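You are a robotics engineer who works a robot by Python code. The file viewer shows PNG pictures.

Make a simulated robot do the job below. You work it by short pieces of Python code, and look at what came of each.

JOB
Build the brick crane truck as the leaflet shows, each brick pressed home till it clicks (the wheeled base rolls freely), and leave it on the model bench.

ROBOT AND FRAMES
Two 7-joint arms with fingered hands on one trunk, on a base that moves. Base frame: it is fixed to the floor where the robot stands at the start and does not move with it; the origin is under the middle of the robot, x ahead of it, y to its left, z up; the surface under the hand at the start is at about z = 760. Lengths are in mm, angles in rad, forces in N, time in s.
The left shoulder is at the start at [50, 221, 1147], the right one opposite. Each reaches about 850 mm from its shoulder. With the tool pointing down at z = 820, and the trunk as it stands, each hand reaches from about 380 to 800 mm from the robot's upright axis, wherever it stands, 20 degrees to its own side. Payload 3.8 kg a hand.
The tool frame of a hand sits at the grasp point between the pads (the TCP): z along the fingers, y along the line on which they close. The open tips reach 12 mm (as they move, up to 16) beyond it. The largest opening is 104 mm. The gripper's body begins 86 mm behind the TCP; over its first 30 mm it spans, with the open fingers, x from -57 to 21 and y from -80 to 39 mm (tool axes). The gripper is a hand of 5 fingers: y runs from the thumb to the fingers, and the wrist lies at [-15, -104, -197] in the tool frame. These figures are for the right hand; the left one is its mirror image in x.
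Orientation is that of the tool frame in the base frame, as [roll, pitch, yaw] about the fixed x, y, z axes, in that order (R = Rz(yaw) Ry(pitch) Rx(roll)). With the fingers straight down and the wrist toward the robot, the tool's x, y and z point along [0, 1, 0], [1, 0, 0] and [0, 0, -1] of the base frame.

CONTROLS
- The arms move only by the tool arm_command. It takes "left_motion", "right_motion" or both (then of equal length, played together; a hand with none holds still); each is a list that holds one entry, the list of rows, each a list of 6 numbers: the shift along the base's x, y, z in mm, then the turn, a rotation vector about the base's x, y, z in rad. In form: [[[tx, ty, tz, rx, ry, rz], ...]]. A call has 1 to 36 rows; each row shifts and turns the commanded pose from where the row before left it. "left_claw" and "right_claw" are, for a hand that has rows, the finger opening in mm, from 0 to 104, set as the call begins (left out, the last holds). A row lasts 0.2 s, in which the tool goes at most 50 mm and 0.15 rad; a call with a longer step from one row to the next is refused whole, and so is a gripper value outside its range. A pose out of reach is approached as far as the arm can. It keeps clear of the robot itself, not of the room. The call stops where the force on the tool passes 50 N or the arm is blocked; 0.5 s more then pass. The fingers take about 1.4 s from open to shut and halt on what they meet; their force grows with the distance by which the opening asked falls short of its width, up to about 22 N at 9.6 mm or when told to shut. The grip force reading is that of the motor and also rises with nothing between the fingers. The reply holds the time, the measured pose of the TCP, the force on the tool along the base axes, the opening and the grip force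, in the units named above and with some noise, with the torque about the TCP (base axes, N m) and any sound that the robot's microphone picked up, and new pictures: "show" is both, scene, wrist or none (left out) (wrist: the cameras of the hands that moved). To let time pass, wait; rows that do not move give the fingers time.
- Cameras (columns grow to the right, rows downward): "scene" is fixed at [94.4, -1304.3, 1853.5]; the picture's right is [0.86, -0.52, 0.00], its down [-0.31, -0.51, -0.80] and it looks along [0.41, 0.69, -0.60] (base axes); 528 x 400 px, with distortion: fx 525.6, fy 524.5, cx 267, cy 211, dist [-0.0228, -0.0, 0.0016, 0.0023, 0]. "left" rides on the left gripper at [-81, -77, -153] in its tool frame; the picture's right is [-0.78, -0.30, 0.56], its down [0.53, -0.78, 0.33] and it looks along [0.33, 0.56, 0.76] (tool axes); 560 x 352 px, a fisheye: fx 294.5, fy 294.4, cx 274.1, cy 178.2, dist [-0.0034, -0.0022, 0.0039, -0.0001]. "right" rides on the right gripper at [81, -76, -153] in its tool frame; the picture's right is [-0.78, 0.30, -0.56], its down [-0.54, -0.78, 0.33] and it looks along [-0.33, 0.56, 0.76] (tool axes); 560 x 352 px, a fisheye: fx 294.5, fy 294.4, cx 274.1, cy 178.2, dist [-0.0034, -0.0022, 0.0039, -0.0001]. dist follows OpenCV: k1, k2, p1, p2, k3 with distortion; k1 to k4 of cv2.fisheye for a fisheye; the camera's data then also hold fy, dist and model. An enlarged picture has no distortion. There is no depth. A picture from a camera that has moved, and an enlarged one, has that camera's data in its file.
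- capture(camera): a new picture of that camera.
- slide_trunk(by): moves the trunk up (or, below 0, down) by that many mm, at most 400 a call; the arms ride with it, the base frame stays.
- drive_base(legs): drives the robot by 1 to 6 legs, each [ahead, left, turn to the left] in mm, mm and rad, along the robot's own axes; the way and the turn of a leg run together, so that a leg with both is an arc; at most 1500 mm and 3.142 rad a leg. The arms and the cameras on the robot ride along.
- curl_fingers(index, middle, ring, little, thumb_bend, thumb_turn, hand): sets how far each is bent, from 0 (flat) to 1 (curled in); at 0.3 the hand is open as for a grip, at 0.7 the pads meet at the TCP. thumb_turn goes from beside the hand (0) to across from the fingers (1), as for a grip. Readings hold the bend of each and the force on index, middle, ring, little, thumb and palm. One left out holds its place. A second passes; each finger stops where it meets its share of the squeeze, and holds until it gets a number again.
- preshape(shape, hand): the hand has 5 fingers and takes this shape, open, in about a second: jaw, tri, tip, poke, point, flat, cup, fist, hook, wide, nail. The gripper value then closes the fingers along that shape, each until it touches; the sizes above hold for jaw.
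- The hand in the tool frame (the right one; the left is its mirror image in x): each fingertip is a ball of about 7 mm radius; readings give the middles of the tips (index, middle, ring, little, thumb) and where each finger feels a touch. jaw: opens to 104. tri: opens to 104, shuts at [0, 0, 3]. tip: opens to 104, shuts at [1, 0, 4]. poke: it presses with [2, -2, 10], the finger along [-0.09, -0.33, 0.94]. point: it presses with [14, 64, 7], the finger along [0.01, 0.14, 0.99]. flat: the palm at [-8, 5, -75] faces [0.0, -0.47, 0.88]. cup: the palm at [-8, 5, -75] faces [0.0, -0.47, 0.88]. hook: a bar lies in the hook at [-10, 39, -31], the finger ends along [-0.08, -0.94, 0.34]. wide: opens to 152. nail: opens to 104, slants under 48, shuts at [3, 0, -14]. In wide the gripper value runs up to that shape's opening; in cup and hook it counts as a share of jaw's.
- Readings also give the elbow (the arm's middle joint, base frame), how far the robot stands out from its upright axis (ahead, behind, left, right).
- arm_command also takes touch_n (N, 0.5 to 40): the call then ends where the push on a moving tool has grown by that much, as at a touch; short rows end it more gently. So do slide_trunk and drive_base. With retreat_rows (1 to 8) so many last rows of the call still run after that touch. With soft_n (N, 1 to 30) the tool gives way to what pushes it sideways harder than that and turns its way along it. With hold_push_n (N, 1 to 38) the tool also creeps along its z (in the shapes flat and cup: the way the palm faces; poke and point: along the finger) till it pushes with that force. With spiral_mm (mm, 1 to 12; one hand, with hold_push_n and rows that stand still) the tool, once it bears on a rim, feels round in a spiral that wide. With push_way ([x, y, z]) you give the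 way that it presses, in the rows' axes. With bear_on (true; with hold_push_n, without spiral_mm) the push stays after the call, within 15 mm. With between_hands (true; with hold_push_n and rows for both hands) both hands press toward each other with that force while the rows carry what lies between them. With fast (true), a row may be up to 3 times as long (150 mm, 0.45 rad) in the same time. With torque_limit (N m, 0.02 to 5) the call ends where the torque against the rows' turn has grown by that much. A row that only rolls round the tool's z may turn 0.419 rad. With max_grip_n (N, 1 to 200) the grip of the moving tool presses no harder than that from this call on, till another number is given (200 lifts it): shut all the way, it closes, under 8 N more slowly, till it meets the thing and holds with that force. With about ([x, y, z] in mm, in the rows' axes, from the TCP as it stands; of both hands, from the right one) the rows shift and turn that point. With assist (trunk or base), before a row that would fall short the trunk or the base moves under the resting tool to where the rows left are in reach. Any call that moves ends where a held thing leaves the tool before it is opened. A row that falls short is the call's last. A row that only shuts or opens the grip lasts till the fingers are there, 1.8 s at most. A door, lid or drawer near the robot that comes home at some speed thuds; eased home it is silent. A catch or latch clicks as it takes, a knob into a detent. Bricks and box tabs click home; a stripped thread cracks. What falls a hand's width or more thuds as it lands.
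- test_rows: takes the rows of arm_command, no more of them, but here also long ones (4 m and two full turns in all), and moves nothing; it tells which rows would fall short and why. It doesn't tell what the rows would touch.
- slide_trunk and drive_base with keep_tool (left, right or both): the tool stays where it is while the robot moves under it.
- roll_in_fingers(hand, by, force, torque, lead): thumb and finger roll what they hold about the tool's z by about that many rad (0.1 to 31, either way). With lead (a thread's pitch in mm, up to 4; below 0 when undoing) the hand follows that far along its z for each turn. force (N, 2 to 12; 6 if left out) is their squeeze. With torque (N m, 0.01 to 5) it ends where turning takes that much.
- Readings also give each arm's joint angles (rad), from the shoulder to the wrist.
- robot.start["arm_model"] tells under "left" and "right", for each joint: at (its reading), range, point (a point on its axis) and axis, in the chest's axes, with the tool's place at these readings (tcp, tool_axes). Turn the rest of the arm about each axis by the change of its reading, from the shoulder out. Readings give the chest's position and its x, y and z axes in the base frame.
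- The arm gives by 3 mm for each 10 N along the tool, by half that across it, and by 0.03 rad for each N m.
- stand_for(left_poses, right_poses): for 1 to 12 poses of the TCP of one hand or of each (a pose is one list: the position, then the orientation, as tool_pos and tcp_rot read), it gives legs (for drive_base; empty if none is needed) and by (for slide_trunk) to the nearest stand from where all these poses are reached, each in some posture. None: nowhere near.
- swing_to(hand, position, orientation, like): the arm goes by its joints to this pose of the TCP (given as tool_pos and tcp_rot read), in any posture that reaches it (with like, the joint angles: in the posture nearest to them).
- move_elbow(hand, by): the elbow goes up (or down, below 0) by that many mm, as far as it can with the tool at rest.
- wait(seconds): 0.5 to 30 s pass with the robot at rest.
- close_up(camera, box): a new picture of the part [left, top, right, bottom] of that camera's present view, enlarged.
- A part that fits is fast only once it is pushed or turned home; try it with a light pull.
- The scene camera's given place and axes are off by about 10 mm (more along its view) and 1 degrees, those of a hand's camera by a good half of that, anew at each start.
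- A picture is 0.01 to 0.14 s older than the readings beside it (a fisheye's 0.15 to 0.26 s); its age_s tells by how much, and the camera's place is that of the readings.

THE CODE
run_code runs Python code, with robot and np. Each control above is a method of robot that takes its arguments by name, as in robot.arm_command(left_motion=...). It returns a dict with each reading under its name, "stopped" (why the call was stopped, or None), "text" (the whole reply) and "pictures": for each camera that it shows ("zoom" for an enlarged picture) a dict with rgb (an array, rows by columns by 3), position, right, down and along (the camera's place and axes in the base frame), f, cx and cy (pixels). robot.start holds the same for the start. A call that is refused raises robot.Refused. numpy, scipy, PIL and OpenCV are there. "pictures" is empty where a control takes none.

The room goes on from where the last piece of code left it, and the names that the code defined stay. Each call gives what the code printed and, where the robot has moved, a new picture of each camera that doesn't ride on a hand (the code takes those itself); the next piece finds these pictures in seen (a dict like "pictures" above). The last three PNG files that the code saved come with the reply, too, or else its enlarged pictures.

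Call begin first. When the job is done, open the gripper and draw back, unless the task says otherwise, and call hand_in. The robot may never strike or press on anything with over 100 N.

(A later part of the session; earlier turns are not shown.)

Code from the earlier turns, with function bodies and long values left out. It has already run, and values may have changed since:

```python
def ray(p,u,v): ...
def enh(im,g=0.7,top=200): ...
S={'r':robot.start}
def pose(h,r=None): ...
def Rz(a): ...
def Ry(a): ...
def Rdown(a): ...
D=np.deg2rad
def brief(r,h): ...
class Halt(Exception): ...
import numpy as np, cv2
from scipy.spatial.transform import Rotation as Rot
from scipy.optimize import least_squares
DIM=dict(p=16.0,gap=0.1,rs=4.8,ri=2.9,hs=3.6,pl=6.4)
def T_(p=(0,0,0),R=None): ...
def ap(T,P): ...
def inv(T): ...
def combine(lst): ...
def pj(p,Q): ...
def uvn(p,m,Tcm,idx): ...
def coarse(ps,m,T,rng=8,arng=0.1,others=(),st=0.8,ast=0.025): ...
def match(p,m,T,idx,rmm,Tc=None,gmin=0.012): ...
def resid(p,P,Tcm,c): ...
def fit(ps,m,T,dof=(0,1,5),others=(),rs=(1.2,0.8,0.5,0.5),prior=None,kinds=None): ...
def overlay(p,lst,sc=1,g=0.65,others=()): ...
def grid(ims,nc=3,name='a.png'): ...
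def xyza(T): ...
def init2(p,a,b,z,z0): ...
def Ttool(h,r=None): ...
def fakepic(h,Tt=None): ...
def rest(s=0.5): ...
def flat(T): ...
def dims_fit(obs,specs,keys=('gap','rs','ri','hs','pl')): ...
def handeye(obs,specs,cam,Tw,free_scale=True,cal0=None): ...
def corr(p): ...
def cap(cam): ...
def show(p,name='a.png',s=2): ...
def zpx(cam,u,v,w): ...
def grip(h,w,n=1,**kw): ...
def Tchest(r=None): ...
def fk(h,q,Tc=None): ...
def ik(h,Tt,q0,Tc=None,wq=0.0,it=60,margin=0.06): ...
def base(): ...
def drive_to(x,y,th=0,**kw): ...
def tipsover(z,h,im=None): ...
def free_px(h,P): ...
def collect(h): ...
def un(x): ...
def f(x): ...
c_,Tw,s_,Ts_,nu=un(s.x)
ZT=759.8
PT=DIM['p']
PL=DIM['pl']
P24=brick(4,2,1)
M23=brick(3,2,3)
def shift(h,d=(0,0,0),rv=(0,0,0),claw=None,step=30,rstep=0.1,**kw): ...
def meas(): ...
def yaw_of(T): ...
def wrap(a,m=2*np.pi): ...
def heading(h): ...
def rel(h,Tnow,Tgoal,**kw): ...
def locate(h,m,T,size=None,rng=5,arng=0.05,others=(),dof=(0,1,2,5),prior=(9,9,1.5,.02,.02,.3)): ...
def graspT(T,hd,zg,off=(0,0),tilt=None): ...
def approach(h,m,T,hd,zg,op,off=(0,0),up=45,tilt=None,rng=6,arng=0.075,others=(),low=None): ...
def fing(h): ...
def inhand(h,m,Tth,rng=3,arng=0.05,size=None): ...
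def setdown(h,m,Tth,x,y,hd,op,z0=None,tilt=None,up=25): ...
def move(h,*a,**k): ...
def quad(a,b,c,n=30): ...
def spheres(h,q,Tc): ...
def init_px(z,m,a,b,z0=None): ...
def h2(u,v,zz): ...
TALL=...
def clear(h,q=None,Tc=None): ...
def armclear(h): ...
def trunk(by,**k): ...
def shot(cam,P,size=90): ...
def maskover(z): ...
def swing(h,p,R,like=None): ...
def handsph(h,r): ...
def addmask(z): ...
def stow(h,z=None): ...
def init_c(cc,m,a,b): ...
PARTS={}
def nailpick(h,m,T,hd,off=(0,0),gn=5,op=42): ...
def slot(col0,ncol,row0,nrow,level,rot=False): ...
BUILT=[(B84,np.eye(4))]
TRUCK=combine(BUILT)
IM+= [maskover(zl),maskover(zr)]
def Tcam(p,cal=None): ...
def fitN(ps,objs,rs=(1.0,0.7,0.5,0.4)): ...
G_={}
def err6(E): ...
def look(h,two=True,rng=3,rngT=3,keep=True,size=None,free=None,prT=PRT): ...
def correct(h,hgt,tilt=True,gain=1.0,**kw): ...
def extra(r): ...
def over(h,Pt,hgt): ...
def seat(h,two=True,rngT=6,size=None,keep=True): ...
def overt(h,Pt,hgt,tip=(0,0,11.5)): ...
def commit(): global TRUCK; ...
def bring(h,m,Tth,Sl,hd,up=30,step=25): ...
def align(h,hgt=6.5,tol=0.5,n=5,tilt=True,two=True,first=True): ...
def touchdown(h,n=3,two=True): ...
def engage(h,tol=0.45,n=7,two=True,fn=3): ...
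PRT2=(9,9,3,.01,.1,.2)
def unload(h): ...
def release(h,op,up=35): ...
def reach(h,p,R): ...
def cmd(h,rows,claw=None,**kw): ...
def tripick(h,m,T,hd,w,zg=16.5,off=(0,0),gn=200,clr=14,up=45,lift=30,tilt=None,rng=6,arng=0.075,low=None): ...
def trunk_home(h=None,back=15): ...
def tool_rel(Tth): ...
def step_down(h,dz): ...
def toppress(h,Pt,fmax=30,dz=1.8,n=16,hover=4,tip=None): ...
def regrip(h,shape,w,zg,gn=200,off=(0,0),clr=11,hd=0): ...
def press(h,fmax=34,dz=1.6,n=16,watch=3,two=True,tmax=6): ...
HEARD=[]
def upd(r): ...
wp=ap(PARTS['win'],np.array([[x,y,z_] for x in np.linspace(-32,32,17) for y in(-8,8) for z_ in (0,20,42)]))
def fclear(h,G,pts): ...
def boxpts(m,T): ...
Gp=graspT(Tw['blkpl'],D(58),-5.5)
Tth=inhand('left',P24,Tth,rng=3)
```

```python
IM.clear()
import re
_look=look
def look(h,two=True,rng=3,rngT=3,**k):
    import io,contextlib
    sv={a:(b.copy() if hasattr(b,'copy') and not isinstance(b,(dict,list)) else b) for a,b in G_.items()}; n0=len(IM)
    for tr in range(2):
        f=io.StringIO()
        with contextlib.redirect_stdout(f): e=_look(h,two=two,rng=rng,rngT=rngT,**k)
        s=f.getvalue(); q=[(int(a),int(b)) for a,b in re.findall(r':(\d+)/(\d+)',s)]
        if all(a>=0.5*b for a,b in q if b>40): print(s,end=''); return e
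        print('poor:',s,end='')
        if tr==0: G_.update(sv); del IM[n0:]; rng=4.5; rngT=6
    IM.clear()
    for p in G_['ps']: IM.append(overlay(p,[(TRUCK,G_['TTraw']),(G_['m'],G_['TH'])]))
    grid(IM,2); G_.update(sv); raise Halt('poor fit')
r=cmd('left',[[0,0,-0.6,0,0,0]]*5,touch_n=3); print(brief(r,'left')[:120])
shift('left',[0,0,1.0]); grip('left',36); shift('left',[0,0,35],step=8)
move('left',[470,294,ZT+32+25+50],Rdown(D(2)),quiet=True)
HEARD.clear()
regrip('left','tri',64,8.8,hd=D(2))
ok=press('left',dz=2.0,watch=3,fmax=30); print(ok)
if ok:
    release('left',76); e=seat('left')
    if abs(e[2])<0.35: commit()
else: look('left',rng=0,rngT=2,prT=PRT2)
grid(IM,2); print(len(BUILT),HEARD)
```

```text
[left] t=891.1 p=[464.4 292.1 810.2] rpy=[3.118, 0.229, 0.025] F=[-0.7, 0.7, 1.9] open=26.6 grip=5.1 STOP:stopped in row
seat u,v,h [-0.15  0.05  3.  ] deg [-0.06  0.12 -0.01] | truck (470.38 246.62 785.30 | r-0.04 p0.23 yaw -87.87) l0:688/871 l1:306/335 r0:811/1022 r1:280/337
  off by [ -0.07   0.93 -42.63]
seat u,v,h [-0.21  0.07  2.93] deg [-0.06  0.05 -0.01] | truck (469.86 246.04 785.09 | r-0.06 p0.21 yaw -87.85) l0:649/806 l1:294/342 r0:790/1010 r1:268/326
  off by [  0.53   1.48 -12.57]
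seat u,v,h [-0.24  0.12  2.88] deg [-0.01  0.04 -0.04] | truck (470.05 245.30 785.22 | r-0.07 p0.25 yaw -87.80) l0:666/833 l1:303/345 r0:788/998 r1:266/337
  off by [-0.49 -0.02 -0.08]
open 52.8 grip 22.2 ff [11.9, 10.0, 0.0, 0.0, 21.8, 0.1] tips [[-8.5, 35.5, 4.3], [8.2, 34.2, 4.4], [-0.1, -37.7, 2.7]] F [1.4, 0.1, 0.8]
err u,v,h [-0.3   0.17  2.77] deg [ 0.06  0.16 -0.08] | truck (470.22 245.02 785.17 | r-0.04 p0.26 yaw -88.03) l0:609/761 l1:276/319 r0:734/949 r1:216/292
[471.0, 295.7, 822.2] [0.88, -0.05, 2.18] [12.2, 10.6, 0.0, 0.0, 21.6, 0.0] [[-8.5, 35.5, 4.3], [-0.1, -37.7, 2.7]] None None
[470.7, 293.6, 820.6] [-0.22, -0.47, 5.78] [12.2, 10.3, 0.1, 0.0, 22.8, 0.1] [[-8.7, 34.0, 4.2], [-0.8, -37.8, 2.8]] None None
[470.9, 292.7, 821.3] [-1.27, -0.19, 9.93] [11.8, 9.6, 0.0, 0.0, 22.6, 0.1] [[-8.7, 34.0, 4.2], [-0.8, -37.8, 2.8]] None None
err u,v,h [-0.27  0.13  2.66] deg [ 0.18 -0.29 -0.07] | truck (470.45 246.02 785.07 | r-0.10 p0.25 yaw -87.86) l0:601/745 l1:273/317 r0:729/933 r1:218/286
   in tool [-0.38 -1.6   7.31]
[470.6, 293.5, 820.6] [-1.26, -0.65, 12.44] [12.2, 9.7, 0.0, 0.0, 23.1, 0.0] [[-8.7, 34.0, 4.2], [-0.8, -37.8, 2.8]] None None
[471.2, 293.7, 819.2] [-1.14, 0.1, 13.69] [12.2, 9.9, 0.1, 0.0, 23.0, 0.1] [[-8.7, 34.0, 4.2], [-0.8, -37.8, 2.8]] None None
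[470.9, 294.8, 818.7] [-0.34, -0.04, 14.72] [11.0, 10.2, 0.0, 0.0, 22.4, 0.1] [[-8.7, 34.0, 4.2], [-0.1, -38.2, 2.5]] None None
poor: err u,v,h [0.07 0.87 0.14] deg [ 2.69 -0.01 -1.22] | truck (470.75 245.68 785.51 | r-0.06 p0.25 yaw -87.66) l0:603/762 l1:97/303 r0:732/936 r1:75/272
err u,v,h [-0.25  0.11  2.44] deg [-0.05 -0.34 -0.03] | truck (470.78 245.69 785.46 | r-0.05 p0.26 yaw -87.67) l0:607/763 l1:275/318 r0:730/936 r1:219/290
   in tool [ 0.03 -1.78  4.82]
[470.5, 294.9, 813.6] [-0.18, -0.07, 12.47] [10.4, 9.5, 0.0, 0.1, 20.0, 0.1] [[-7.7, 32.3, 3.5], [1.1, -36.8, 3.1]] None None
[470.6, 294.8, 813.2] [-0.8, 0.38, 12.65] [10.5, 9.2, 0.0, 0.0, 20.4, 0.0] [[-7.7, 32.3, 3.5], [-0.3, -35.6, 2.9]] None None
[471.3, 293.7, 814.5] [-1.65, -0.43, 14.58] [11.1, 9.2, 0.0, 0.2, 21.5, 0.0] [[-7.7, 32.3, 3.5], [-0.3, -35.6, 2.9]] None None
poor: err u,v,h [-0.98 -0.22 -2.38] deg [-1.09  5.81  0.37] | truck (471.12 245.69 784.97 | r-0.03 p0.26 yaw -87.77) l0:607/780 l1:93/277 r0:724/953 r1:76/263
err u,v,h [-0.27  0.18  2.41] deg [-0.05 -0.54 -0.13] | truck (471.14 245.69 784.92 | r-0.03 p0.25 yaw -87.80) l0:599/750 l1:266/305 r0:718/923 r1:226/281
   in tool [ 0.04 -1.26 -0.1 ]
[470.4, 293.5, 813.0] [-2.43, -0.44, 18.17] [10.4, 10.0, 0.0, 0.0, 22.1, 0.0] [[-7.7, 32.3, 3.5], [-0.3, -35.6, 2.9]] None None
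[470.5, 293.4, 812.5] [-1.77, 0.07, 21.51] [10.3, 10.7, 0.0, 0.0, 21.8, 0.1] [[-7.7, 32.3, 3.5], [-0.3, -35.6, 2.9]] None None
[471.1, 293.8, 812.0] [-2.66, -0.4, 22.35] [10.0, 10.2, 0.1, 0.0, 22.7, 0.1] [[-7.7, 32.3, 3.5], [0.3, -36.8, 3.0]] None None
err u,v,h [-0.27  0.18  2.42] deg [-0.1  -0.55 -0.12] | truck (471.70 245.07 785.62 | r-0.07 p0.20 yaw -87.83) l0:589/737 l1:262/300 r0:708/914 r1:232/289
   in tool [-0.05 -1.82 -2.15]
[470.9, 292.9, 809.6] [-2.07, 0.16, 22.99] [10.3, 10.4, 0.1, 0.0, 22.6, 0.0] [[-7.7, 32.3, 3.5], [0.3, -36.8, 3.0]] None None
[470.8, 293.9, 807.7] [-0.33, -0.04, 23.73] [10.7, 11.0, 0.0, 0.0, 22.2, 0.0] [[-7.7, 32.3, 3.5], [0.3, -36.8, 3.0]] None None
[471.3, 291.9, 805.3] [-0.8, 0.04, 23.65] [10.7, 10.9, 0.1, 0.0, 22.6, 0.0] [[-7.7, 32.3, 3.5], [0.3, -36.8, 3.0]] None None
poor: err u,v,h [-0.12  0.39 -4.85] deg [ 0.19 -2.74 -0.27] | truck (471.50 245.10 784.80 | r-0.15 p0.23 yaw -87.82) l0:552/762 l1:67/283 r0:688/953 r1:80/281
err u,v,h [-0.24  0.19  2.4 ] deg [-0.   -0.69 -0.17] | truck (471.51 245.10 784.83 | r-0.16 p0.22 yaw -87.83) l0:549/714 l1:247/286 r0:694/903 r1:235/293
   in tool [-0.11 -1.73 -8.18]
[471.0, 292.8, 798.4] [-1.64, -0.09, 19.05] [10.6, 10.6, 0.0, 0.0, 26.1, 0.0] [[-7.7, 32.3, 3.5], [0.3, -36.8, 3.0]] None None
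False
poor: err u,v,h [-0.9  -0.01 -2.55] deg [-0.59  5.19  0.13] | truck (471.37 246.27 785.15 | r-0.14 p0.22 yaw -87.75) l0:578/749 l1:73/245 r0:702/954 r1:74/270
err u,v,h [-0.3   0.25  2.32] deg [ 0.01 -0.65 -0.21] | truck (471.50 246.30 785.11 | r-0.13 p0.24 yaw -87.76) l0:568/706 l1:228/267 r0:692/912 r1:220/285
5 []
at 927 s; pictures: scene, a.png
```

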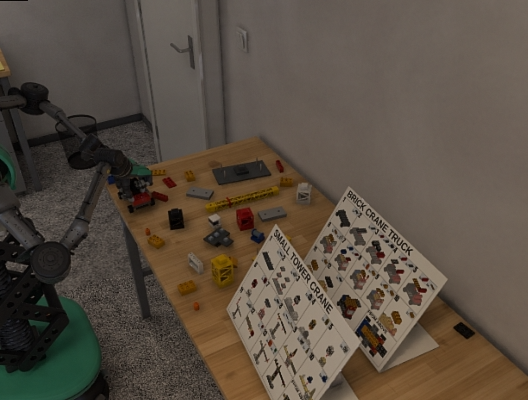

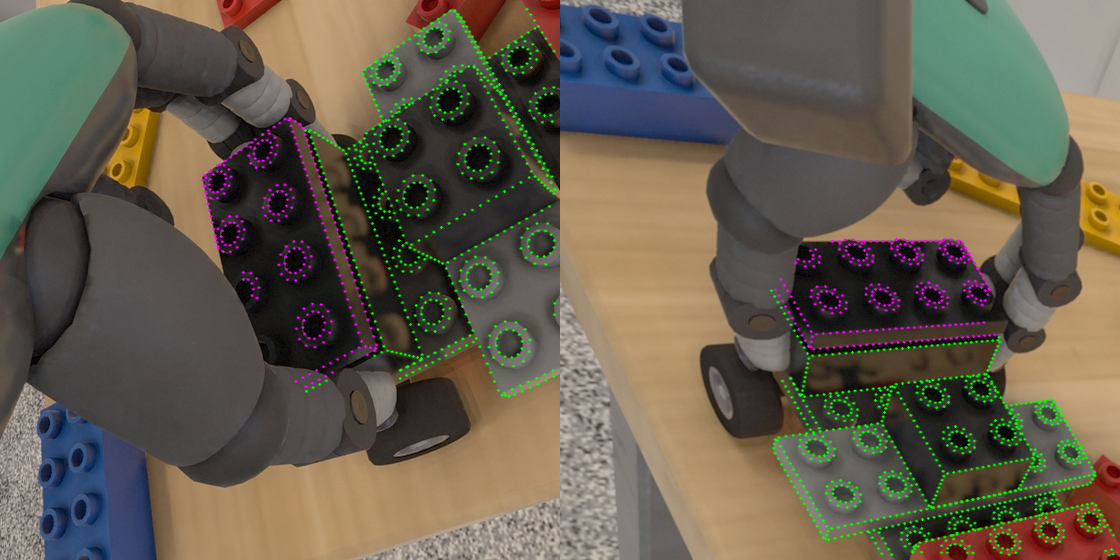

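```python
IM.clear()
def press(h,fmax=34,dz=1.6,n=16,watch=3,two=True,tmax=6,slip=4.0):
    t0=G_['Tth'][2,3]; z0=pose(h)[0][2]; h0=G_['e'][2]
    for k in range(n):
        r=step_down(h,dz)
        if 'click' in str(r.get('heard')): return True
        if r['stopped']: raise Halt(r['stopped'])
        if r[h+'_mean force'][2]>fmax: return False
        if z0-r[h+'_tool_pos'][2]>h0+slip+3.5: print('sank too far'); return False
        if watch and k%watch==watch-1:
            e=look(h,two=two,rng=0,rngT=2,keep=False,prT=PRT2); print('   in tool',G_['Tth'][:3,3])
            if abs(e[3])>tmax or abs(e[4])>tmax or G_['TTraw'][2,2]<np.cos(D(2.5)) or t0-G_['Tth'][2,3]>slip: return False
    return False
unload('left'); grip('left',76); shift('left',[0,0,40],step=10)
regrip('left','tri',64,15,gn=12,hd=D(2))
print(S['r'].get('left_touch'))
ok=press('left',dz=2.0,watch=3,fmax=30); print(ok,S['r'].get('left_touch'))
if ok:
    release('left',76); e=seat('left')
    if abs(e[2])<0.35: commit()
else: look('left',rng=0,rngT=2,prT=PRT2)
grid(IM,2); print(len(BUILT),HEARD)
```

```text
seat u,v,h [-0.29  0.18  2.42] deg [-0.13 -0.35 -0.1 ] | truck (471.34 248.37 784.15 | r-0.07 p0.14 yaw -87.79) l0:699/852 l1:296/334 r0:781/1031 r1:261/321
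  off by [ -0.4    0.76 -11.13]
seat u,v,h [-0.29  0.17  2.43] deg [-0.11 -0.45 -0.1 ] | truck (470.24 248.33 786.37 | r-0.08 p0.17 yaw -87.74) l0:651/806 l1:299/345 r0:803/1014 r1:261/324
  off by [-0.39  1.6  -0.95]
seat u,v,h [-0.32  0.23  2.39] deg [-0.02 -0.36 -0.17] | truck (471.21 247.38 785.66 | r-0.04 p0.12 yaw -87.83) l0:672/829 l1:304/345 r0:789/1017 r1:262/322
  off by [ 0.08 -0.98  0.36]
seat u,v,h [-0.36  0.26  2.31] deg [-0.02 -0.44 -0.2 ] | truck (471.38 247.25 784.55 | r-0.10 p0.11 yaw -87.83) l0:654/839 l1:293/345 r0:802/1017 r1:261/324
  off by [ 0.38 -0.17 -0.83]
open 48.2 grip 4.7 ff [2.5, 2.1, 0.1, 0.0, 5.2, 0.0] tips [[-9.1, 30.6, 3.8], [9.0, 30.4, 3.1], [0.5, -32.5, 3.3]] F [1.2, -0.9, 3.3]
err u,v,h [-0.32  0.19  2.4 ] deg [-0.19 -0.39 -0.1 ] | truck (471.30 247.49 785.78 | r-0.08 p0.13 yaw -87.42) l0:624/758 l1:239/278 r0:761/983 r1:217/271
[[-9.6, 27.4, 7.0], [7.6, 28.1, 8.0], None, None, [1.7, -31.1, 7.8]]
[471.3, 295.4, 830.8] [0.7, -0.11, 7.41] [3.0, 2.6, 0.1, 0.1, 8.3, 0.0] [[-9.1, 30.6, 3.8], [0.5, -32.5, 3.3]] None None
[471.3, 297.0, 830.2] [-0.78, -0.06, 9.43] [3.0, 2.8, 0.1, 0.1, 10.6, 0.0] [[-9.1, 30.6, 3.8], [0.5, -32.5, 3.3]] None None
[471.5, 295.7, 829.5] [-0.16, -0.23, 14.52] [3.2, 4.8, 0.1, 0.0, 12.9, 0.0] [[-9.1, 30.6, 3.8], [0.5, -32.5, 3.3]] None None
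err u,v,h [-0.35  0.21  2.24] deg [ 0.31 -0.81 -0.11] | truck (470.17 248.13 785.70 | r0.02 p0.21 yaw -87.62) l0:617/771 l1:234/276 r0:754/980 r1:208/252
   in tool [-0.26 -2.2  16.5 ]
[470.2, 295.9, 829.3] [0.39, 0.0, 16.27] [3.5, 4.4, 0.0, 0.1, 14.2, 0.0] [[-8.3, 30.9, 4.3], [0.5, -32.5, 3.3]] None None
[471.9, 295.3, 828.8] [-0.26, -0.31, 17.82] [4.0, 7.1, 0.0, 0.0, 15.4, 0.0] [[-8.3, 30.9, 4.3], [0.5, -32.5, 3.3]] None None
[470.9, 296.6, 829.4] [-0.06, -0.03, 20.83] [8.0, 8.9, 0.1, 0.0, 24.2, 0.1] [[-7.6, 29.8, 3.7], [0.5, -32.5, 3.3]] None None
err u,v,h [-0.1   0.14  1.26] deg [ 0.94 -4.88 -0.02] | truck (470.56 246.93 785.62 | r-0.07 p0.21 yaw -87.74) l0:618/764 l1:237/285 r0:758/970 r1:181/251
   in tool [-0.99 -2.8  15.77]
[471.8, 295.5, 827.5] [-1.07, -0.28, 23.92] [6.4, 11.1, 0.1, 0.1, 24.9, 0.0] [[-8.1, 29.7, 3.7], [-0.8, -32.6, 3.1]] None None
  NOTE ['heard: click']
[470.6, 297.0, 811.2] [-0.31, -0.08, 16.08] [0.0, 0.0, 0.1, 0.1, 0.1, 0.0] [[-8.6, 18.1, 3.6], [0.0, -18.3, 3.0]] click stopped in row 4 (left hand): the held thing left the tool; the commanded pose is now the measured one
True [[-8.8, 25.8, 5.2], [8.4, 27.9, 9.7], None, None, [2.1, -33.6, 9.0]]
seat u,v,h [-1.71  1.53  2.26] deg [1.5  1.82 0.23] | truck (475.08 252.05 785.14 | r0.08 p-0.14 yaw -87.04) l0:62/912 l1:22/344 r0:92/1084 r1:33/328
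5 [(950.8, 'click')]
at 954 s; pictures: scene, a.png
```

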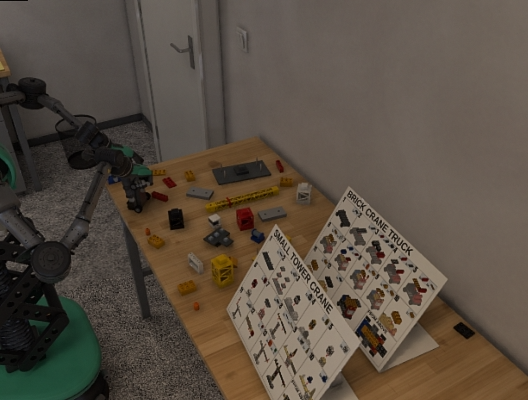

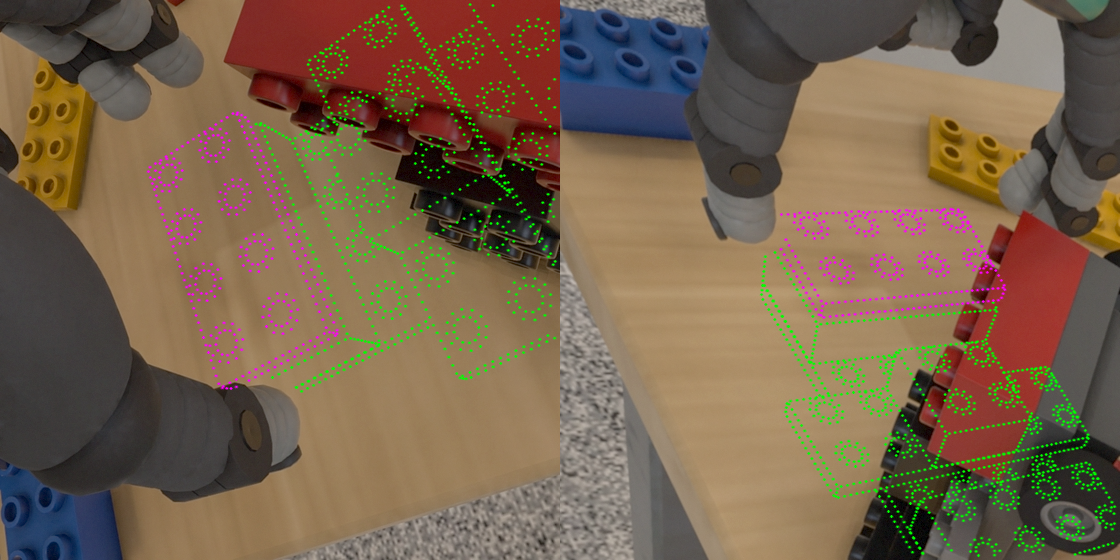

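```python
IM.clear(); rest(1)
zs=shot('scene',[470,220,800],260); zr=shot('right',[480,200,810],260); zl=shot('left',[480,215,810],200)
grid([enh(zs['rgb']),enh(zr['rgb']),enh(zl['rgb'])]); print(pose('left')[0],pose('right')[0],HEARD)
```

```text
[469.7 296.  846.7] [431.8  62.3 919.5] [(950.8, 'click')]
at 955 s; pictures: scene, a.png
```

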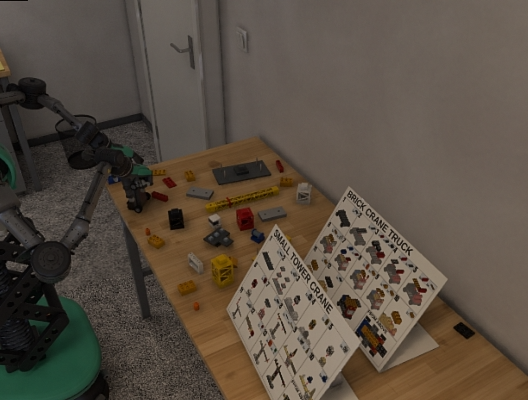

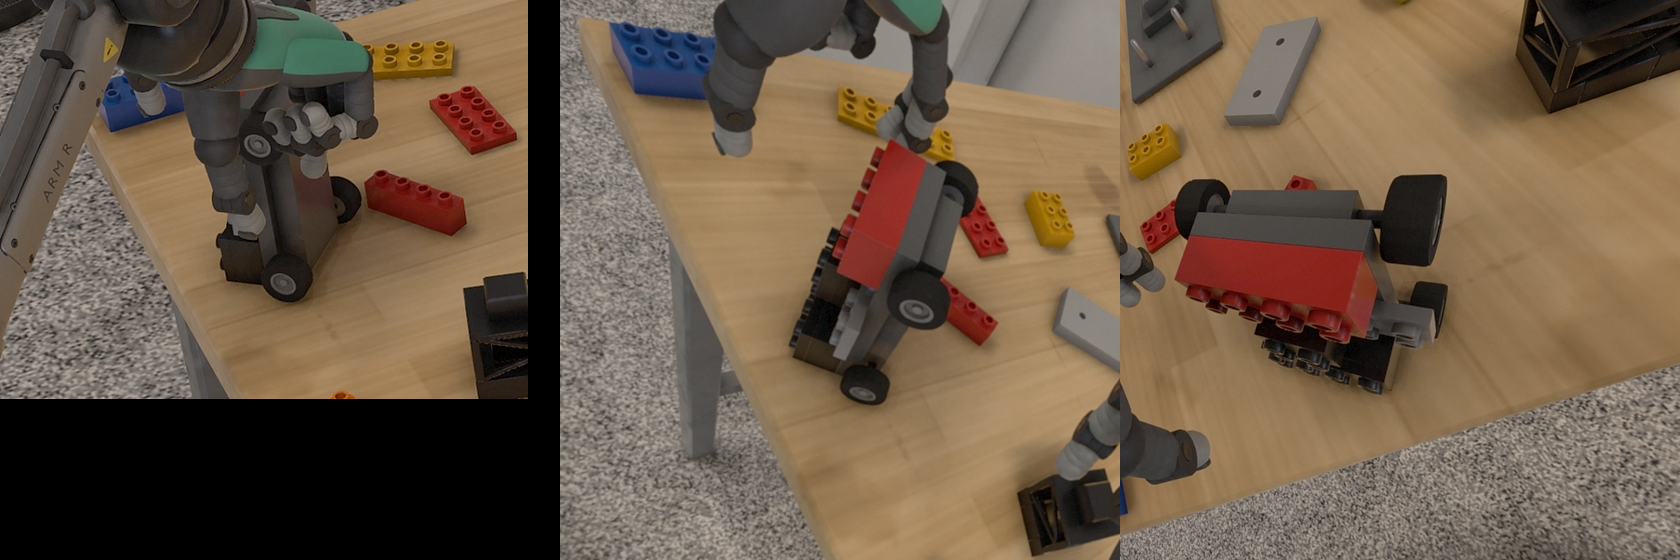

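```python
IM.clear()
TR6=combine(BUILT+[(G_['m'],G_['slot'])])
# corners of the red brick's front face (now on top), picked in the two hand pictures
a=4*PT-DIM['gap']; b=2*PT-DIM['gap']
pts3=np.array([[a,-b,4*PL],[a,b,4*PL],[a,b,PL],[a,-b,PL]])
uvr=np.array([[838-560,272],[889-560,139],[929-560,161],[882-560,288]]); uvl=np.array([[1345-1120,308],[1175-1120,281],[1189-1120,237],[1360-1120,252]])
def mkT(x): return T_(x[:3],Rz(x[3])@Ry(-np.pi/2))
def f(x): return np.r_[(pj(zr,ap(inv(Tcam(zr))@mkT(x),pts3))-uvr).ravel(),(pj(zl,ap(inv(Tcam(zl))@mkT(x),pts3))-uvl).ravel()]
s=least_squares(f,[470,220,823,-1.0]); print(s.x,np.abs(s.fun).max()); Tst=mkT(s.x)
Tst,i=fit([zr,zl],TR6,Tst,dof=range(6),rs=(2,1.5,1,0.7)); print(Tst,i)
IM+= [overlay(zr,[(TR6,Tst)]),overlay(zl,[(TR6,Tst)])]
zp=shot('left',ap(Tst,[-48,0,30]),100); IM.append(overlay(zp,[(TR6,Tst)]))
grid(IM)
```

```text
[476.03 217.97 814.38  -0.69] 26.387514016967543
[[  0.     0.64  -0.77 477.44]
 [ -0.01   0.77   0.64 217.85]
 [  1.     0.01   0.01 806.69]
 [  0.     0.     0.     1.  ]] {'n': 864, 'nvis': 2062, 'inl': 565, 'med': 0.73, 'sd': [0.27, 0.082, 0.042, 0.001, 0.001, 0.002]}
at 955 s; pictures: a.png
```

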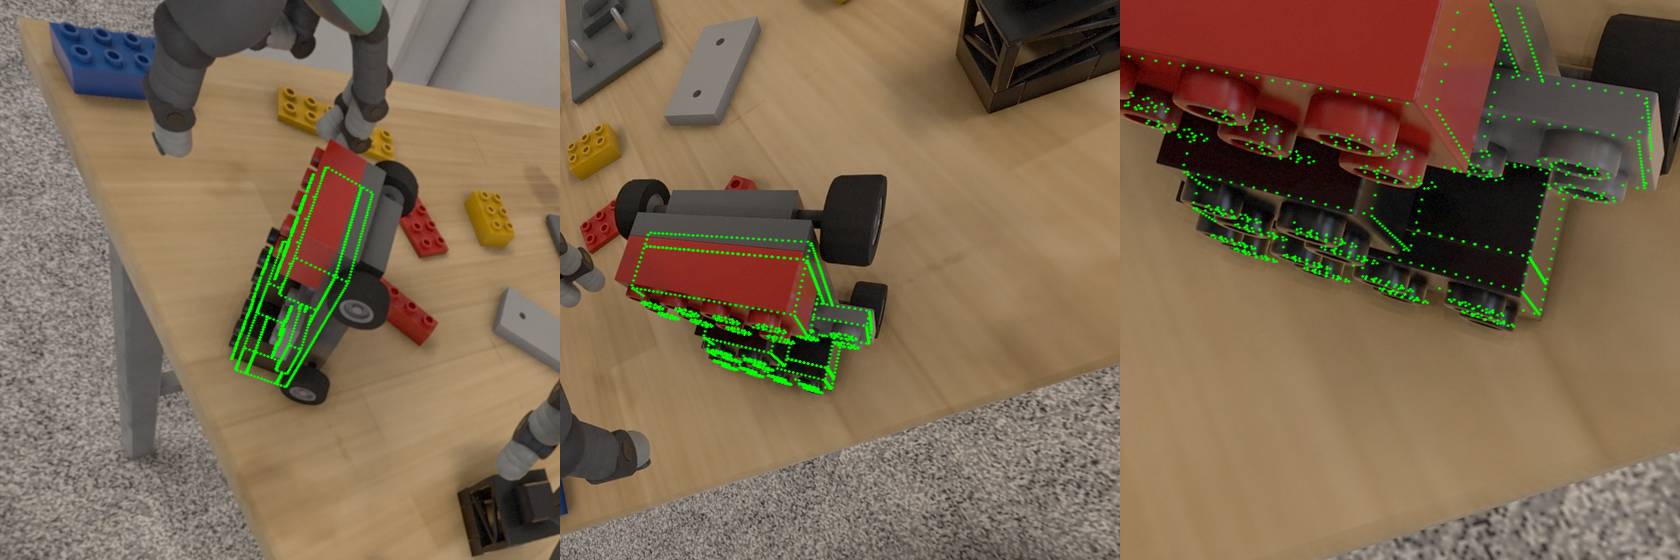

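```python
IM.clear()
def tri2(z1,a,z2,b):
    c1,c2=corr(z1),corr(z2); d1=ray(c1,*a);d2=ray(c2,*b); o1=c1['position'];o2=c2['position']
    t=np.linalg.lstsq(np.stack([d1,-d2],1),o2-o1,rcond=None)[0]; p=o1+d1*t[0];q=o2+d2*t[1]; return (p+q)/2,np.linalg.norm(p-q)
for a_,b_ in zip(uvr,uvl): print(tri2(zr,a_,zl,b_))
def f(x): T=T_(x[:3],Rot.from_rotvec(x[3:]).as_matrix()); return np.r_[(pj(zr,ap(inv(Tcam(zr))@T,pts3))-uvr).ravel(),(pj(zl,ap(inv(Tcam(zl))@T,pts3))-uvl).ravel()]
s=least_squares(f,np.r_[Tst[:3,3],Rot.from_matrix(Tst[:3,:3]).as_rotvec()]); print(s.x,np.abs(s.fun).max()); T=T_(s.x[:3],Rot.from_rotvec(s.x[3:]).as_matrix()); print(T)
zr.pop('mask',None); zl.pop('mask',None)
IM+= [overlay(zr,[(TR6,T)]),overlay(zl,[(TR6,T)])]
grid(IM)
```

```text
(array([440.95, 211.94, 854.57]), np.float64(10.823690786044091))
(array([471.51, 254.78, 891.15]), np.float64(0.9621905910086004))
(array([488.17, 244.42, 888.9 ]), np.float64(2.709095213763728))
(array([454.73, 197.54, 860.41]), np.float64(10.334279428490403))
[502.88 236.52 820.74  -0.16  -1.79  -0.88] 15.749135022404175
[[ -0.41   0.5   -0.77 502.88]
 [ -0.3    0.72   0.63 236.52]
 [  0.86   0.48  -0.14 820.74]
 [  0.     0.     0.     1.  ]]
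at 955 s; pictures: a.png
```

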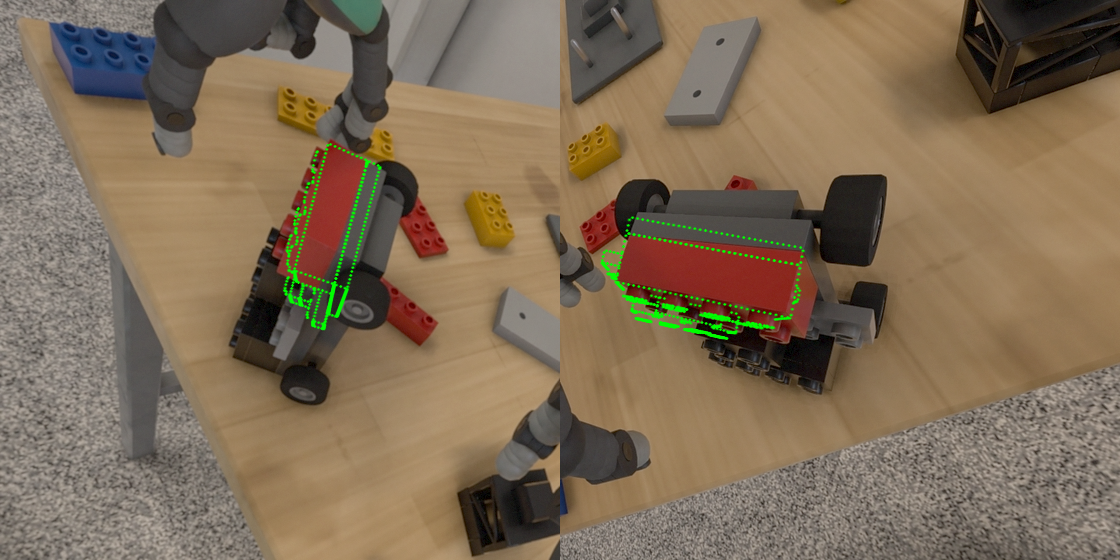

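```python
IM.clear()
def f(x): return np.r_[(pj(zr,ap(inv(Tcam(zr))@mkT(x),pts3[1:3]))-uvr[1:3]).ravel(),(pj(zl,ap(inv(Tcam(zl))@mkT(x),pts3))-uvl).ravel()]
s=least_squares(f,[470,220,823,-0.7]); print(s.x,np.abs(s.fun).max()); Tst=mkT(s.x)
zp.pop('mask',None)
(Tst,),q=fitN([zl,zr],[(TR6,Tst,(5,5,5,.05,.05,.05))],rs=(2,1.5,1,0.7,0.5)); print(Tst,q)
zp['dp']=np.zeros(3); Tp_,i=fit([zp],TR6,Tst,dof=(0,1,2),rs=(1,0.6)); print(i)
IM+= [overlay(zr,[(TR6,Tst)]),overlay(zl,[(TR6,Tst)]),overlay(zp,[(TR6,Tp_)])]
grid(IM)
```

```text
[474.46 217.9  822.26  -0.71] 3.5772268654461996
[[  0.     0.66  -0.75 474.16]
 [ -0.     0.75   0.66 217.25]
 [  1.    -0.     0.   821.56]
 [  0.     0.     0.     1.  ]] l0:596/1047 r0:456/747
{'n': 713, 'nvis': 794, 'inl': 445, 'med': 0.71, 'sd': [0.114, 0.021, 0.02]}
at 955 s; pictures: a.png
```

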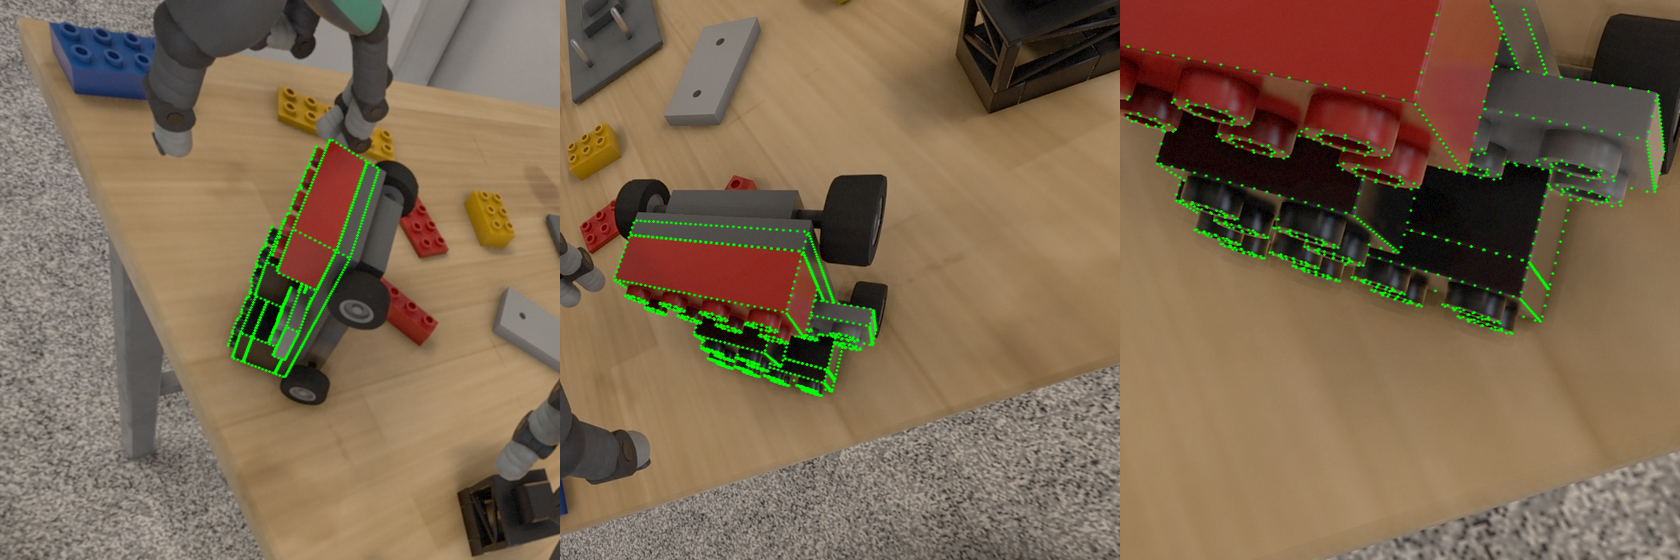

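```python
IM.clear()
shift('left',[0,15,0]); shift('left',[0,0,110])
def gtruck(phi,u=48,hh=PL+10.5):
    zt=-np.array([np.sin(phi),0,np.cos(phi)]); yt=np.array([0,1.,0]); R=np.stack([np.cross(yt,zt),yt,zt],1)
    return T_(np.array([u,0,hh])-3.7*zt,R)
AX=np.array([-49,0,-11.0])
def truck_at(ax,yaw,pitch):
    R=Rz(yaw)@Ry(-pitch); return T_(np.array(ax)-R@AX,R)
def path_rows(Ts,step=12,rstep=0.07):
    rows=[]
    for a,b in zip(Ts[:-1],Ts[1:]):
        d=b[:3,3]-a[:3,3]; rv=Rot.from_matrix(b[:3,:3]@a[:3,:3].T).as_rotvec(); n=int(max(1,np.ceil(np.linalg.norm(d)/step),np.ceil(np.linalg.norm(rv)/rstep)))
        rows+=[[float(x) for x in np.r_[d,rv]/n]]*n
    return rows
for h in ('left','right'):
  for phi in (45,35):
    Gt=gtruck(D(phi)); Ts=[Ttool(h),Tst@Gt@T_([0,0,-55]),Tst@Gt,T_([0,0,35])@Tst@Gt]+[truck_at([470,289,ZT+18],D(-90),D(p))@Gt for p in (90,60,30,0)]
    print(h,phi,robot.test_rows(**{h+'_motion':[path_rows(Ts,1000,3)]})['text'].split('\n')[0])
    q=S['r'][h+'_joint angles']
    for T in Ts[1:]: q,e=ik(h,T,q); print('   ',q,round(e,1),clear(h,q)['bench'])
```

```text
left 45 left hand would fall short: row 7 (row 7: the arm would meet the other arm; short by 14.0 mm and 0.14 rad; the last pose is in reach with the trunk moved by -150.0 mm; with assist the robot looks for a place from which the rows are in reach)
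    [ 1.28  0.6  -1.58  2.27  0.17 -1.73  2.67] 0.0 (191, 'wrist')
    [ 1.25  0.5  -1.62  2.08  0.12 -1.64  2.69] 0.0 (144, 'wrist')
    [ 1.29  0.5  -1.57  2.13  0.19 -1.69  2.65] 0.0 (176, 'wrist')
    [ 1.59  1.09 -1.88  2.04  0.7  -0.33  1.76] 0.0 (135, 'wrist')
    [ 1.77  0.69 -1.89  2.02  0.81 -1.    1.7 ] 0.0 (183, 'wrist')
    [ 1.81  0.15 -1.96  1.68  0.96 -1.43  1.58] 0.2 (165, 'wrist')
    [ 1.59 -0.34 -2.09  1.06  0.94 -1.71  1.25] 0.1 (87, 'wrist')
left 35 every row is in reach
    [ 1.16  0.68 -1.61  2.31 -0.1  -1.64  2.77] 0.1 (172, 'wrist')
    [ 1.14  0.55 -1.63  2.1  -0.11 -1.56  2.79] 0.0 (128, 'wrist')
    [ 1.19  0.56 -1.57  2.16 -0.04 -1.61  2.75] 0.0 (159, 'wrist')
    [ 1.56  1.11 -1.93  1.99  0.3  -0.12  2.21] 0.0 (112, 'wrist')
    [ 2.08  0.64 -2.27  2.04  0.71 -0.63  2.08] 0.0 (171, 'wrist')
    [ 2.13  0.08 -2.28  1.78  1.15 -1.    1.85] 0.0 (168, 'wrist')
    [ 1.85 -0.34 -2.29  1.24  1.26 -1.43  1.47] 0.0 (102, 'wrist')
right 45 right hand would fall short: row 5, 6, 7 (row 5: the arm would meet the other arm; short by 26.0 mm and 0.262 rad; another posture of the arm reaches the last pose; with assist the robot looks for a place from which the rows are in reach)
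    [ 0.93  0.33 -1.22  2.12 -0.03 -1.69  0.16] 0.1 (162, 'elbow')
    [ 0.89  0.44 -1.22  2.06 -0.04 -1.52  0.18] 0.0 (159, 'wrist')
    [ 0.93  0.42 -1.17  2.1   0.02 -1.59  0.14] 0.0 (169, 'elbow')
    [ 0.94 -0.34 -1.07  1.15 -0.45 -1.95  0.54] 10.6 (154, 'wrist')
    [ 0.7  -0.09 -0.79  1.72 -0.29 -1.86  0.58] 0.0 (167, 'elbow')
    [ 0.39  0.09 -0.44  2.01  0.09 -1.51  0.6 ] 0.1 (158, 'wrist')
    [ 0.14  0.16 -0.14  1.92  0.68 -1.06  0.43] 0.0 (66, 'wrist')
right 35 right hand would fall short: row 5, 6, 7 (row 5: the arm would meet the other arm; short by 12.0 mm and 0.122 rad; another posture of the arm reaches the last pose; with assist the robot looks for a place from which the rows are in reach)
    [ 0.92  0.3  -1.34  2.09 -0.24 -1.72  0.13] 0.0 (159, 'elbow')
    [ 0.9   0.41 -1.32  2.04 -0.22 -1.56  0.17] 0.0 (145, 'wrist')
    [ 0.94  0.4  -1.28  2.09 -0.17 -1.62  0.11] 0.0 (167, 'elbow')
    [ 0.96 -0.34 -1.17  1.09 -0.46 -1.95  0.49] 24.4 (134, 'wrist')
    [ 0.73 -0.16 -0.83  1.6  -0.44 -1.9   0.49] 0.1 (170, 'elbow')
    [ 0.43  0.02 -0.5   1.96 -0.1  -1.61  0.53] 0.1 (165, 'wrist')
    [ 0.17  0.1  -0.17  1.97  0.45 -1.19  0.44] 0.2 (85, 'wrist')
at 957 s; pictures: scene
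```

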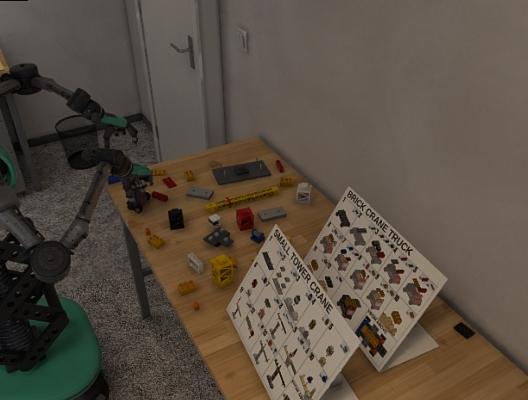

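```python
IM.clear(); TALL[-1]=(470,243,0,760)
move('left',[400,560,960],Rdown(D(-30)))
upd(robot.preshape(shape='tri',hand='right')); grip('right',84)
Gt=gtruck(D(42)); y0=-0.712
def uppath(T0):
    ax0=ap(T0,AX); o=[T0,T_([0,0,30])@T0]
    for s_ in np.linspace(0,1,5)[1:]: o.append(truck_at((1-s_)*(ax0+[0,0,30])+s_*np.array([470,285,ZT+14.5+30]),y0+(D(-90)-y0)*s_,D(90-45*s_)))
    o.append(truck_at([470,285,ZT+14.5+4],D(-90),D(45)))
    for p in (30,15,3): o.append(truck_at([470,285,ZT+14.5+4],D(-90),D(p)))
    return o
Ts=[Ttool('right'),T_([0,0,45])@Tst@Gt@T_([0,0,-55]),Tst@Gt@T_([0,0,-35])]+[T@Gt for T in uppath(Tst)]
print(robot.test_rows(right_motion=[path_rows(Ts,1000,3)])['text'].split('\n')[0])
q=S['r']['right_joint angles']
for T in Ts[1:]: q,e=ik('right',T,q); print('   ',T[:3,3],round(e,1),clear('right',q))
```

```text
[left] t=959.9 p=[400.  559.2 960.3] rpy=[-3.141, -0.003, 1.049] F=[0.3, -0.1, -0.2] open=74.9 grip=0.1
every row is in reach
    [429.3  257.42 954.02] 0.0 {'leaf': (425, 'elbow'), 'wall': (622, 'hand'), 'tall': (219, 'hand'), 'bench': (164, 'elbow')}
    [440.35 247.55 895.59] 0.1 {'leaf': (414, 'elbow'), 'wall': (611, 'hand'), 'tall': (159, 'hand'), 'bench': (163, 'elbow')}
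    [459.7  230.27 872.09] 0.0 {'leaf': (406, 'elbow'), 'wall': (591, 'hand'), 'tall': (130, 'hand'), 'bench': (155, 'wrist')}
    [459.7  230.27 902.09] 0.0 {'leaf': (406, 'elbow'), 'wall': (591, 'hand'), 'tall': (159, 'hand'), 'bench': (169, 'elbow')}
    [472.78 237.2  906.51] 0.1 {'leaf': (422, 'elbow'), 'wall': (565, 'hand'), 'tall': (167, 'hand'), 'bench': (161, 'elbow')}
    [480.18 238.57 907.03] 0.0 {'leaf': (434, 'elbow'), 'wall': (547, 'hand'), 'tall': (170, 'hand'), 'bench': (156, 'elbow')}
    [479.4  237.1  903.57] 0.0 {'leaf': (441, 'elbow'), 'wall': (542, 'hand'), 'tall': (155, 'hand'), 'bench': (153, 'elbow')}
    [470.   236.3  896.28] 0.0 {'leaf': (445, 'elbow'), 'wall': (552, 'hand'), 'tall': (140, 'hand'), 'bench': (154, 'elbow')}
    [470.   236.3  870.28] 0.0 {'leaf': (445, 'elbow'), 'wall': (552, 'hand'), 'tall': (126, 'hand'), 'bench': (157, 'elbow')}
    [470.   214.15 854.54] 0.0 {'leaf': (438, 'elbow'), 'wall': (552, 'hand'), 'tall': (85, 'hand'), 'bench': (161, 'wrist')}
    [470.   196.83 833.6 ] 0.0 {'leaf': (451, 'elbow'), 'wall': (552, 'hand'), 'tall': (49, 'hand'), 'bench': (123, 'wrist')}
    [470.   187.26 814.06] 0.0 {'leaf': (455, 'wrist'), 'wall': (552, 'hand'), 'tall': (29, 'hand'), 'bench': (83, 'wrist')}
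at 962 s; pictures: scene
```

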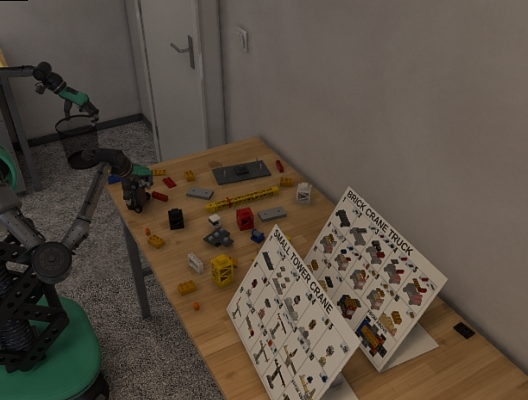

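```python
IM.clear()
move('right',[432,62,1000],quiet=True)
T1=T_([0,0,70])@Tst@Gt@T_([0,0,-55]); move('right',T1[:3,3],T1[:3,:3],quiet=True)
T1=Tst@Gt@T_([0,0,-45]); move('right',T1[:3,3],T1[:3,:3],step=20)
def loc6(h,m,T,c,size,prior=(3,3,3,.01,.01,.01),rng=3):
    rest(); z=shot(h,ap(T,c),size)
    best=None
    for dz in (-2,0,2):
        T1,s=coarse([z],m,T@T_([0,0,dz]),rng=rng,arng=0)
        T1,i=fit([z],m,T1,dof=range(6),rs=(1.5,1,0.7,0.5),prior=prior)
        if best is None or i['inl']>best[1]['inl']: best=(T1,i)
    return best[0],best[1],z
for back in (15,0):
    T,i,z=loc6('right',TR6,Tst,[10,0,25],170); print(T[:3,3],i['inl'],i['nvis']); IM.append(overlay(z,[(TR6,T)]))
    if i['inl']<0.5*i['nvis']: raise Halt('fit')
    r=rel('right',z['Tt'],T@Gt@T_([0,1,-back]),touch_n=2.5,step=10); print(brief(r,'right')[:150])
    if r['stopped']: break
T,i,z=loc6('right',TR6,Tst,[20,0,25],150); print('off',(inv(z['Tt'])@T@Gt)[:3,3],i['inl'],i['nvis']); IM.append(overlay(z,[(TR6,T)]))
IM.append(enh(shot('scene',[470,225,850],200)['rgb']))
grid(IM,2)
```

```text
[right] t=968.3 p=[436.2 251.8 900.4] rpy=[-3.135, 0.837, 2.421] F=[-0.4, 0.2, -0.4] open=85.6 grip=0.1
[473.3  216.74 823.14] 1157 1635
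[right] t=970.2 p=[454.  239.3 885.2] rpy=[-3.138, 0.835, 2.411] F=[-0.1, 0.3, 0.5] open=85.6 grip=0.1
[473.01 216.91 823.6 ] 1183 1649
[right] t=971.7 p=[457.8 230.3 873.2] rpy=[3.132, 0.835, 2.408] F=[-0.3, 0.3, -0.2] open=85.6 grip=0.0
off [-0.2   0.41  0.53] 1189 1640
at 972 s; pictures: scene, a.png
```

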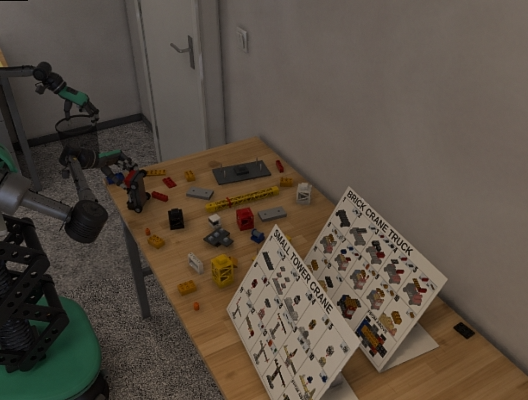

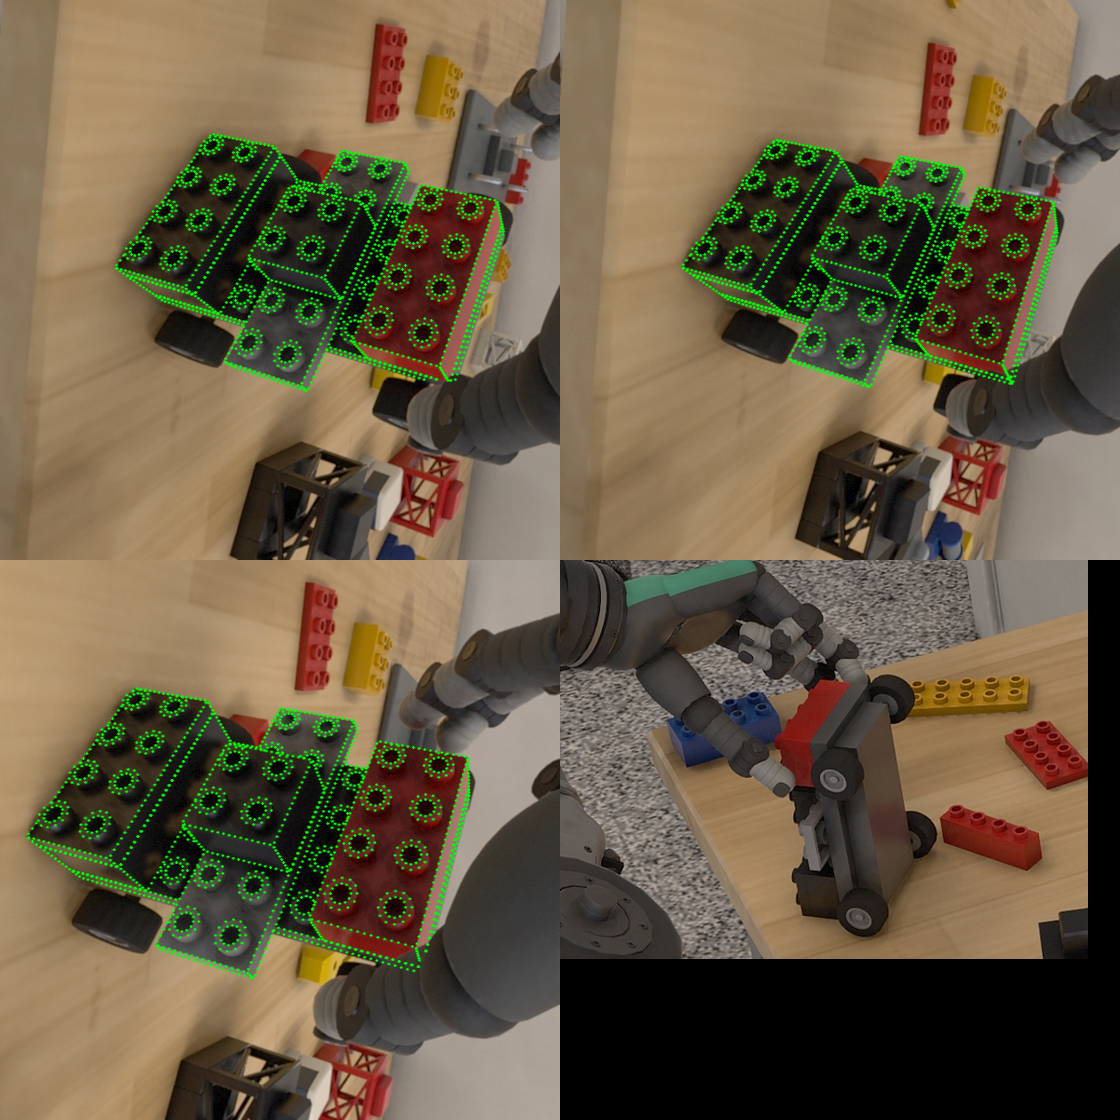

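```python
IM.clear()
grip('right',0,max_grip_n=200); rest(1.3); print(fing('right'),S['r'].get('right_touch'))
Tst,i,z=loc6('right',TR6,T,[20,0,25],150,prior=(3,3,3,.03,.03,.03),rng=4); Gh=inv(Tst)@z['Tt']; print((inv(Gt)@Gh)[:3,3],i['inl'],i['nvis'])
if S['r']['right_opening']<50 or i['inl']<0.5*i['nvis']: raise Halt('grip')
y0=np.arctan2(-Tst[1,2],-Tst[0,2]); P=uppath(Tst)
rows=path_rows([T@Gh for T in P[:2]],step=8); cmd('right',rows); rest(); print(fing('right'),S['r']['right_mean force'])
rows=path_rows([T@Gh for T in P[1:7]],step=8,rstep=0.06); print(len(rows)); r=cmd('right',rows); print(brief(r,'right'))
T,i,z=loc6('right',TR6,Ttool('right')@inv(Gh),[20,0,25],160,prior=(3,3,3,.1,.1,.1),rng=4); print(xyza(T),'axle',ap(T,AX),i['inl'],i['nvis']); IM.append(overlay(z,[(TR6,T)]))
IM.append(enh(shot('scene',[470,235,830],220)['rgb'])); grid(IM,2)
```

```text
open 54.8 grip 22.3 ff [10.7, 10.7, 0.1, 0.1, 21.1, 0.0] tips [[9.4, 34.0, 4.1], [-8.0, 35.5, 4.1], [-0.3, -38.0, 3.9]] F [0.3, 1.0, 0.2] [[9.6, 29.8, 3.7], [-7.2, 29.8, 4.2], None, None, [-0.3, -32.4, 3.5]]
[ 0.02  1.23 -0.41] 1167 1550
open 54.8 grip 22.3 ff [10.6, 10.5, 0.0, 0.0, 21.2, 0.0] tips [[9.4, 34.0, 4.1], [-8.0, 35.5, 4.1], [1.5, -38.5, 3.4]] F [0.2, -0.1, -1.6] [-0.07, 0.07, -1.38]
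24
[right] t=982.7 p=[471.8 234.4 868.7] rpy=[-3.133, 0.057, 1.555] F=[0.2, -0.1, -1.2] open=52.7 grip=22.9
(469.12 255.15 820.49 | r-0.71 p-46.51 yaw -89.78) axle [468.89 280.89 777.37] 1141 1533
at 983 s; pictures: scene, a.png
```

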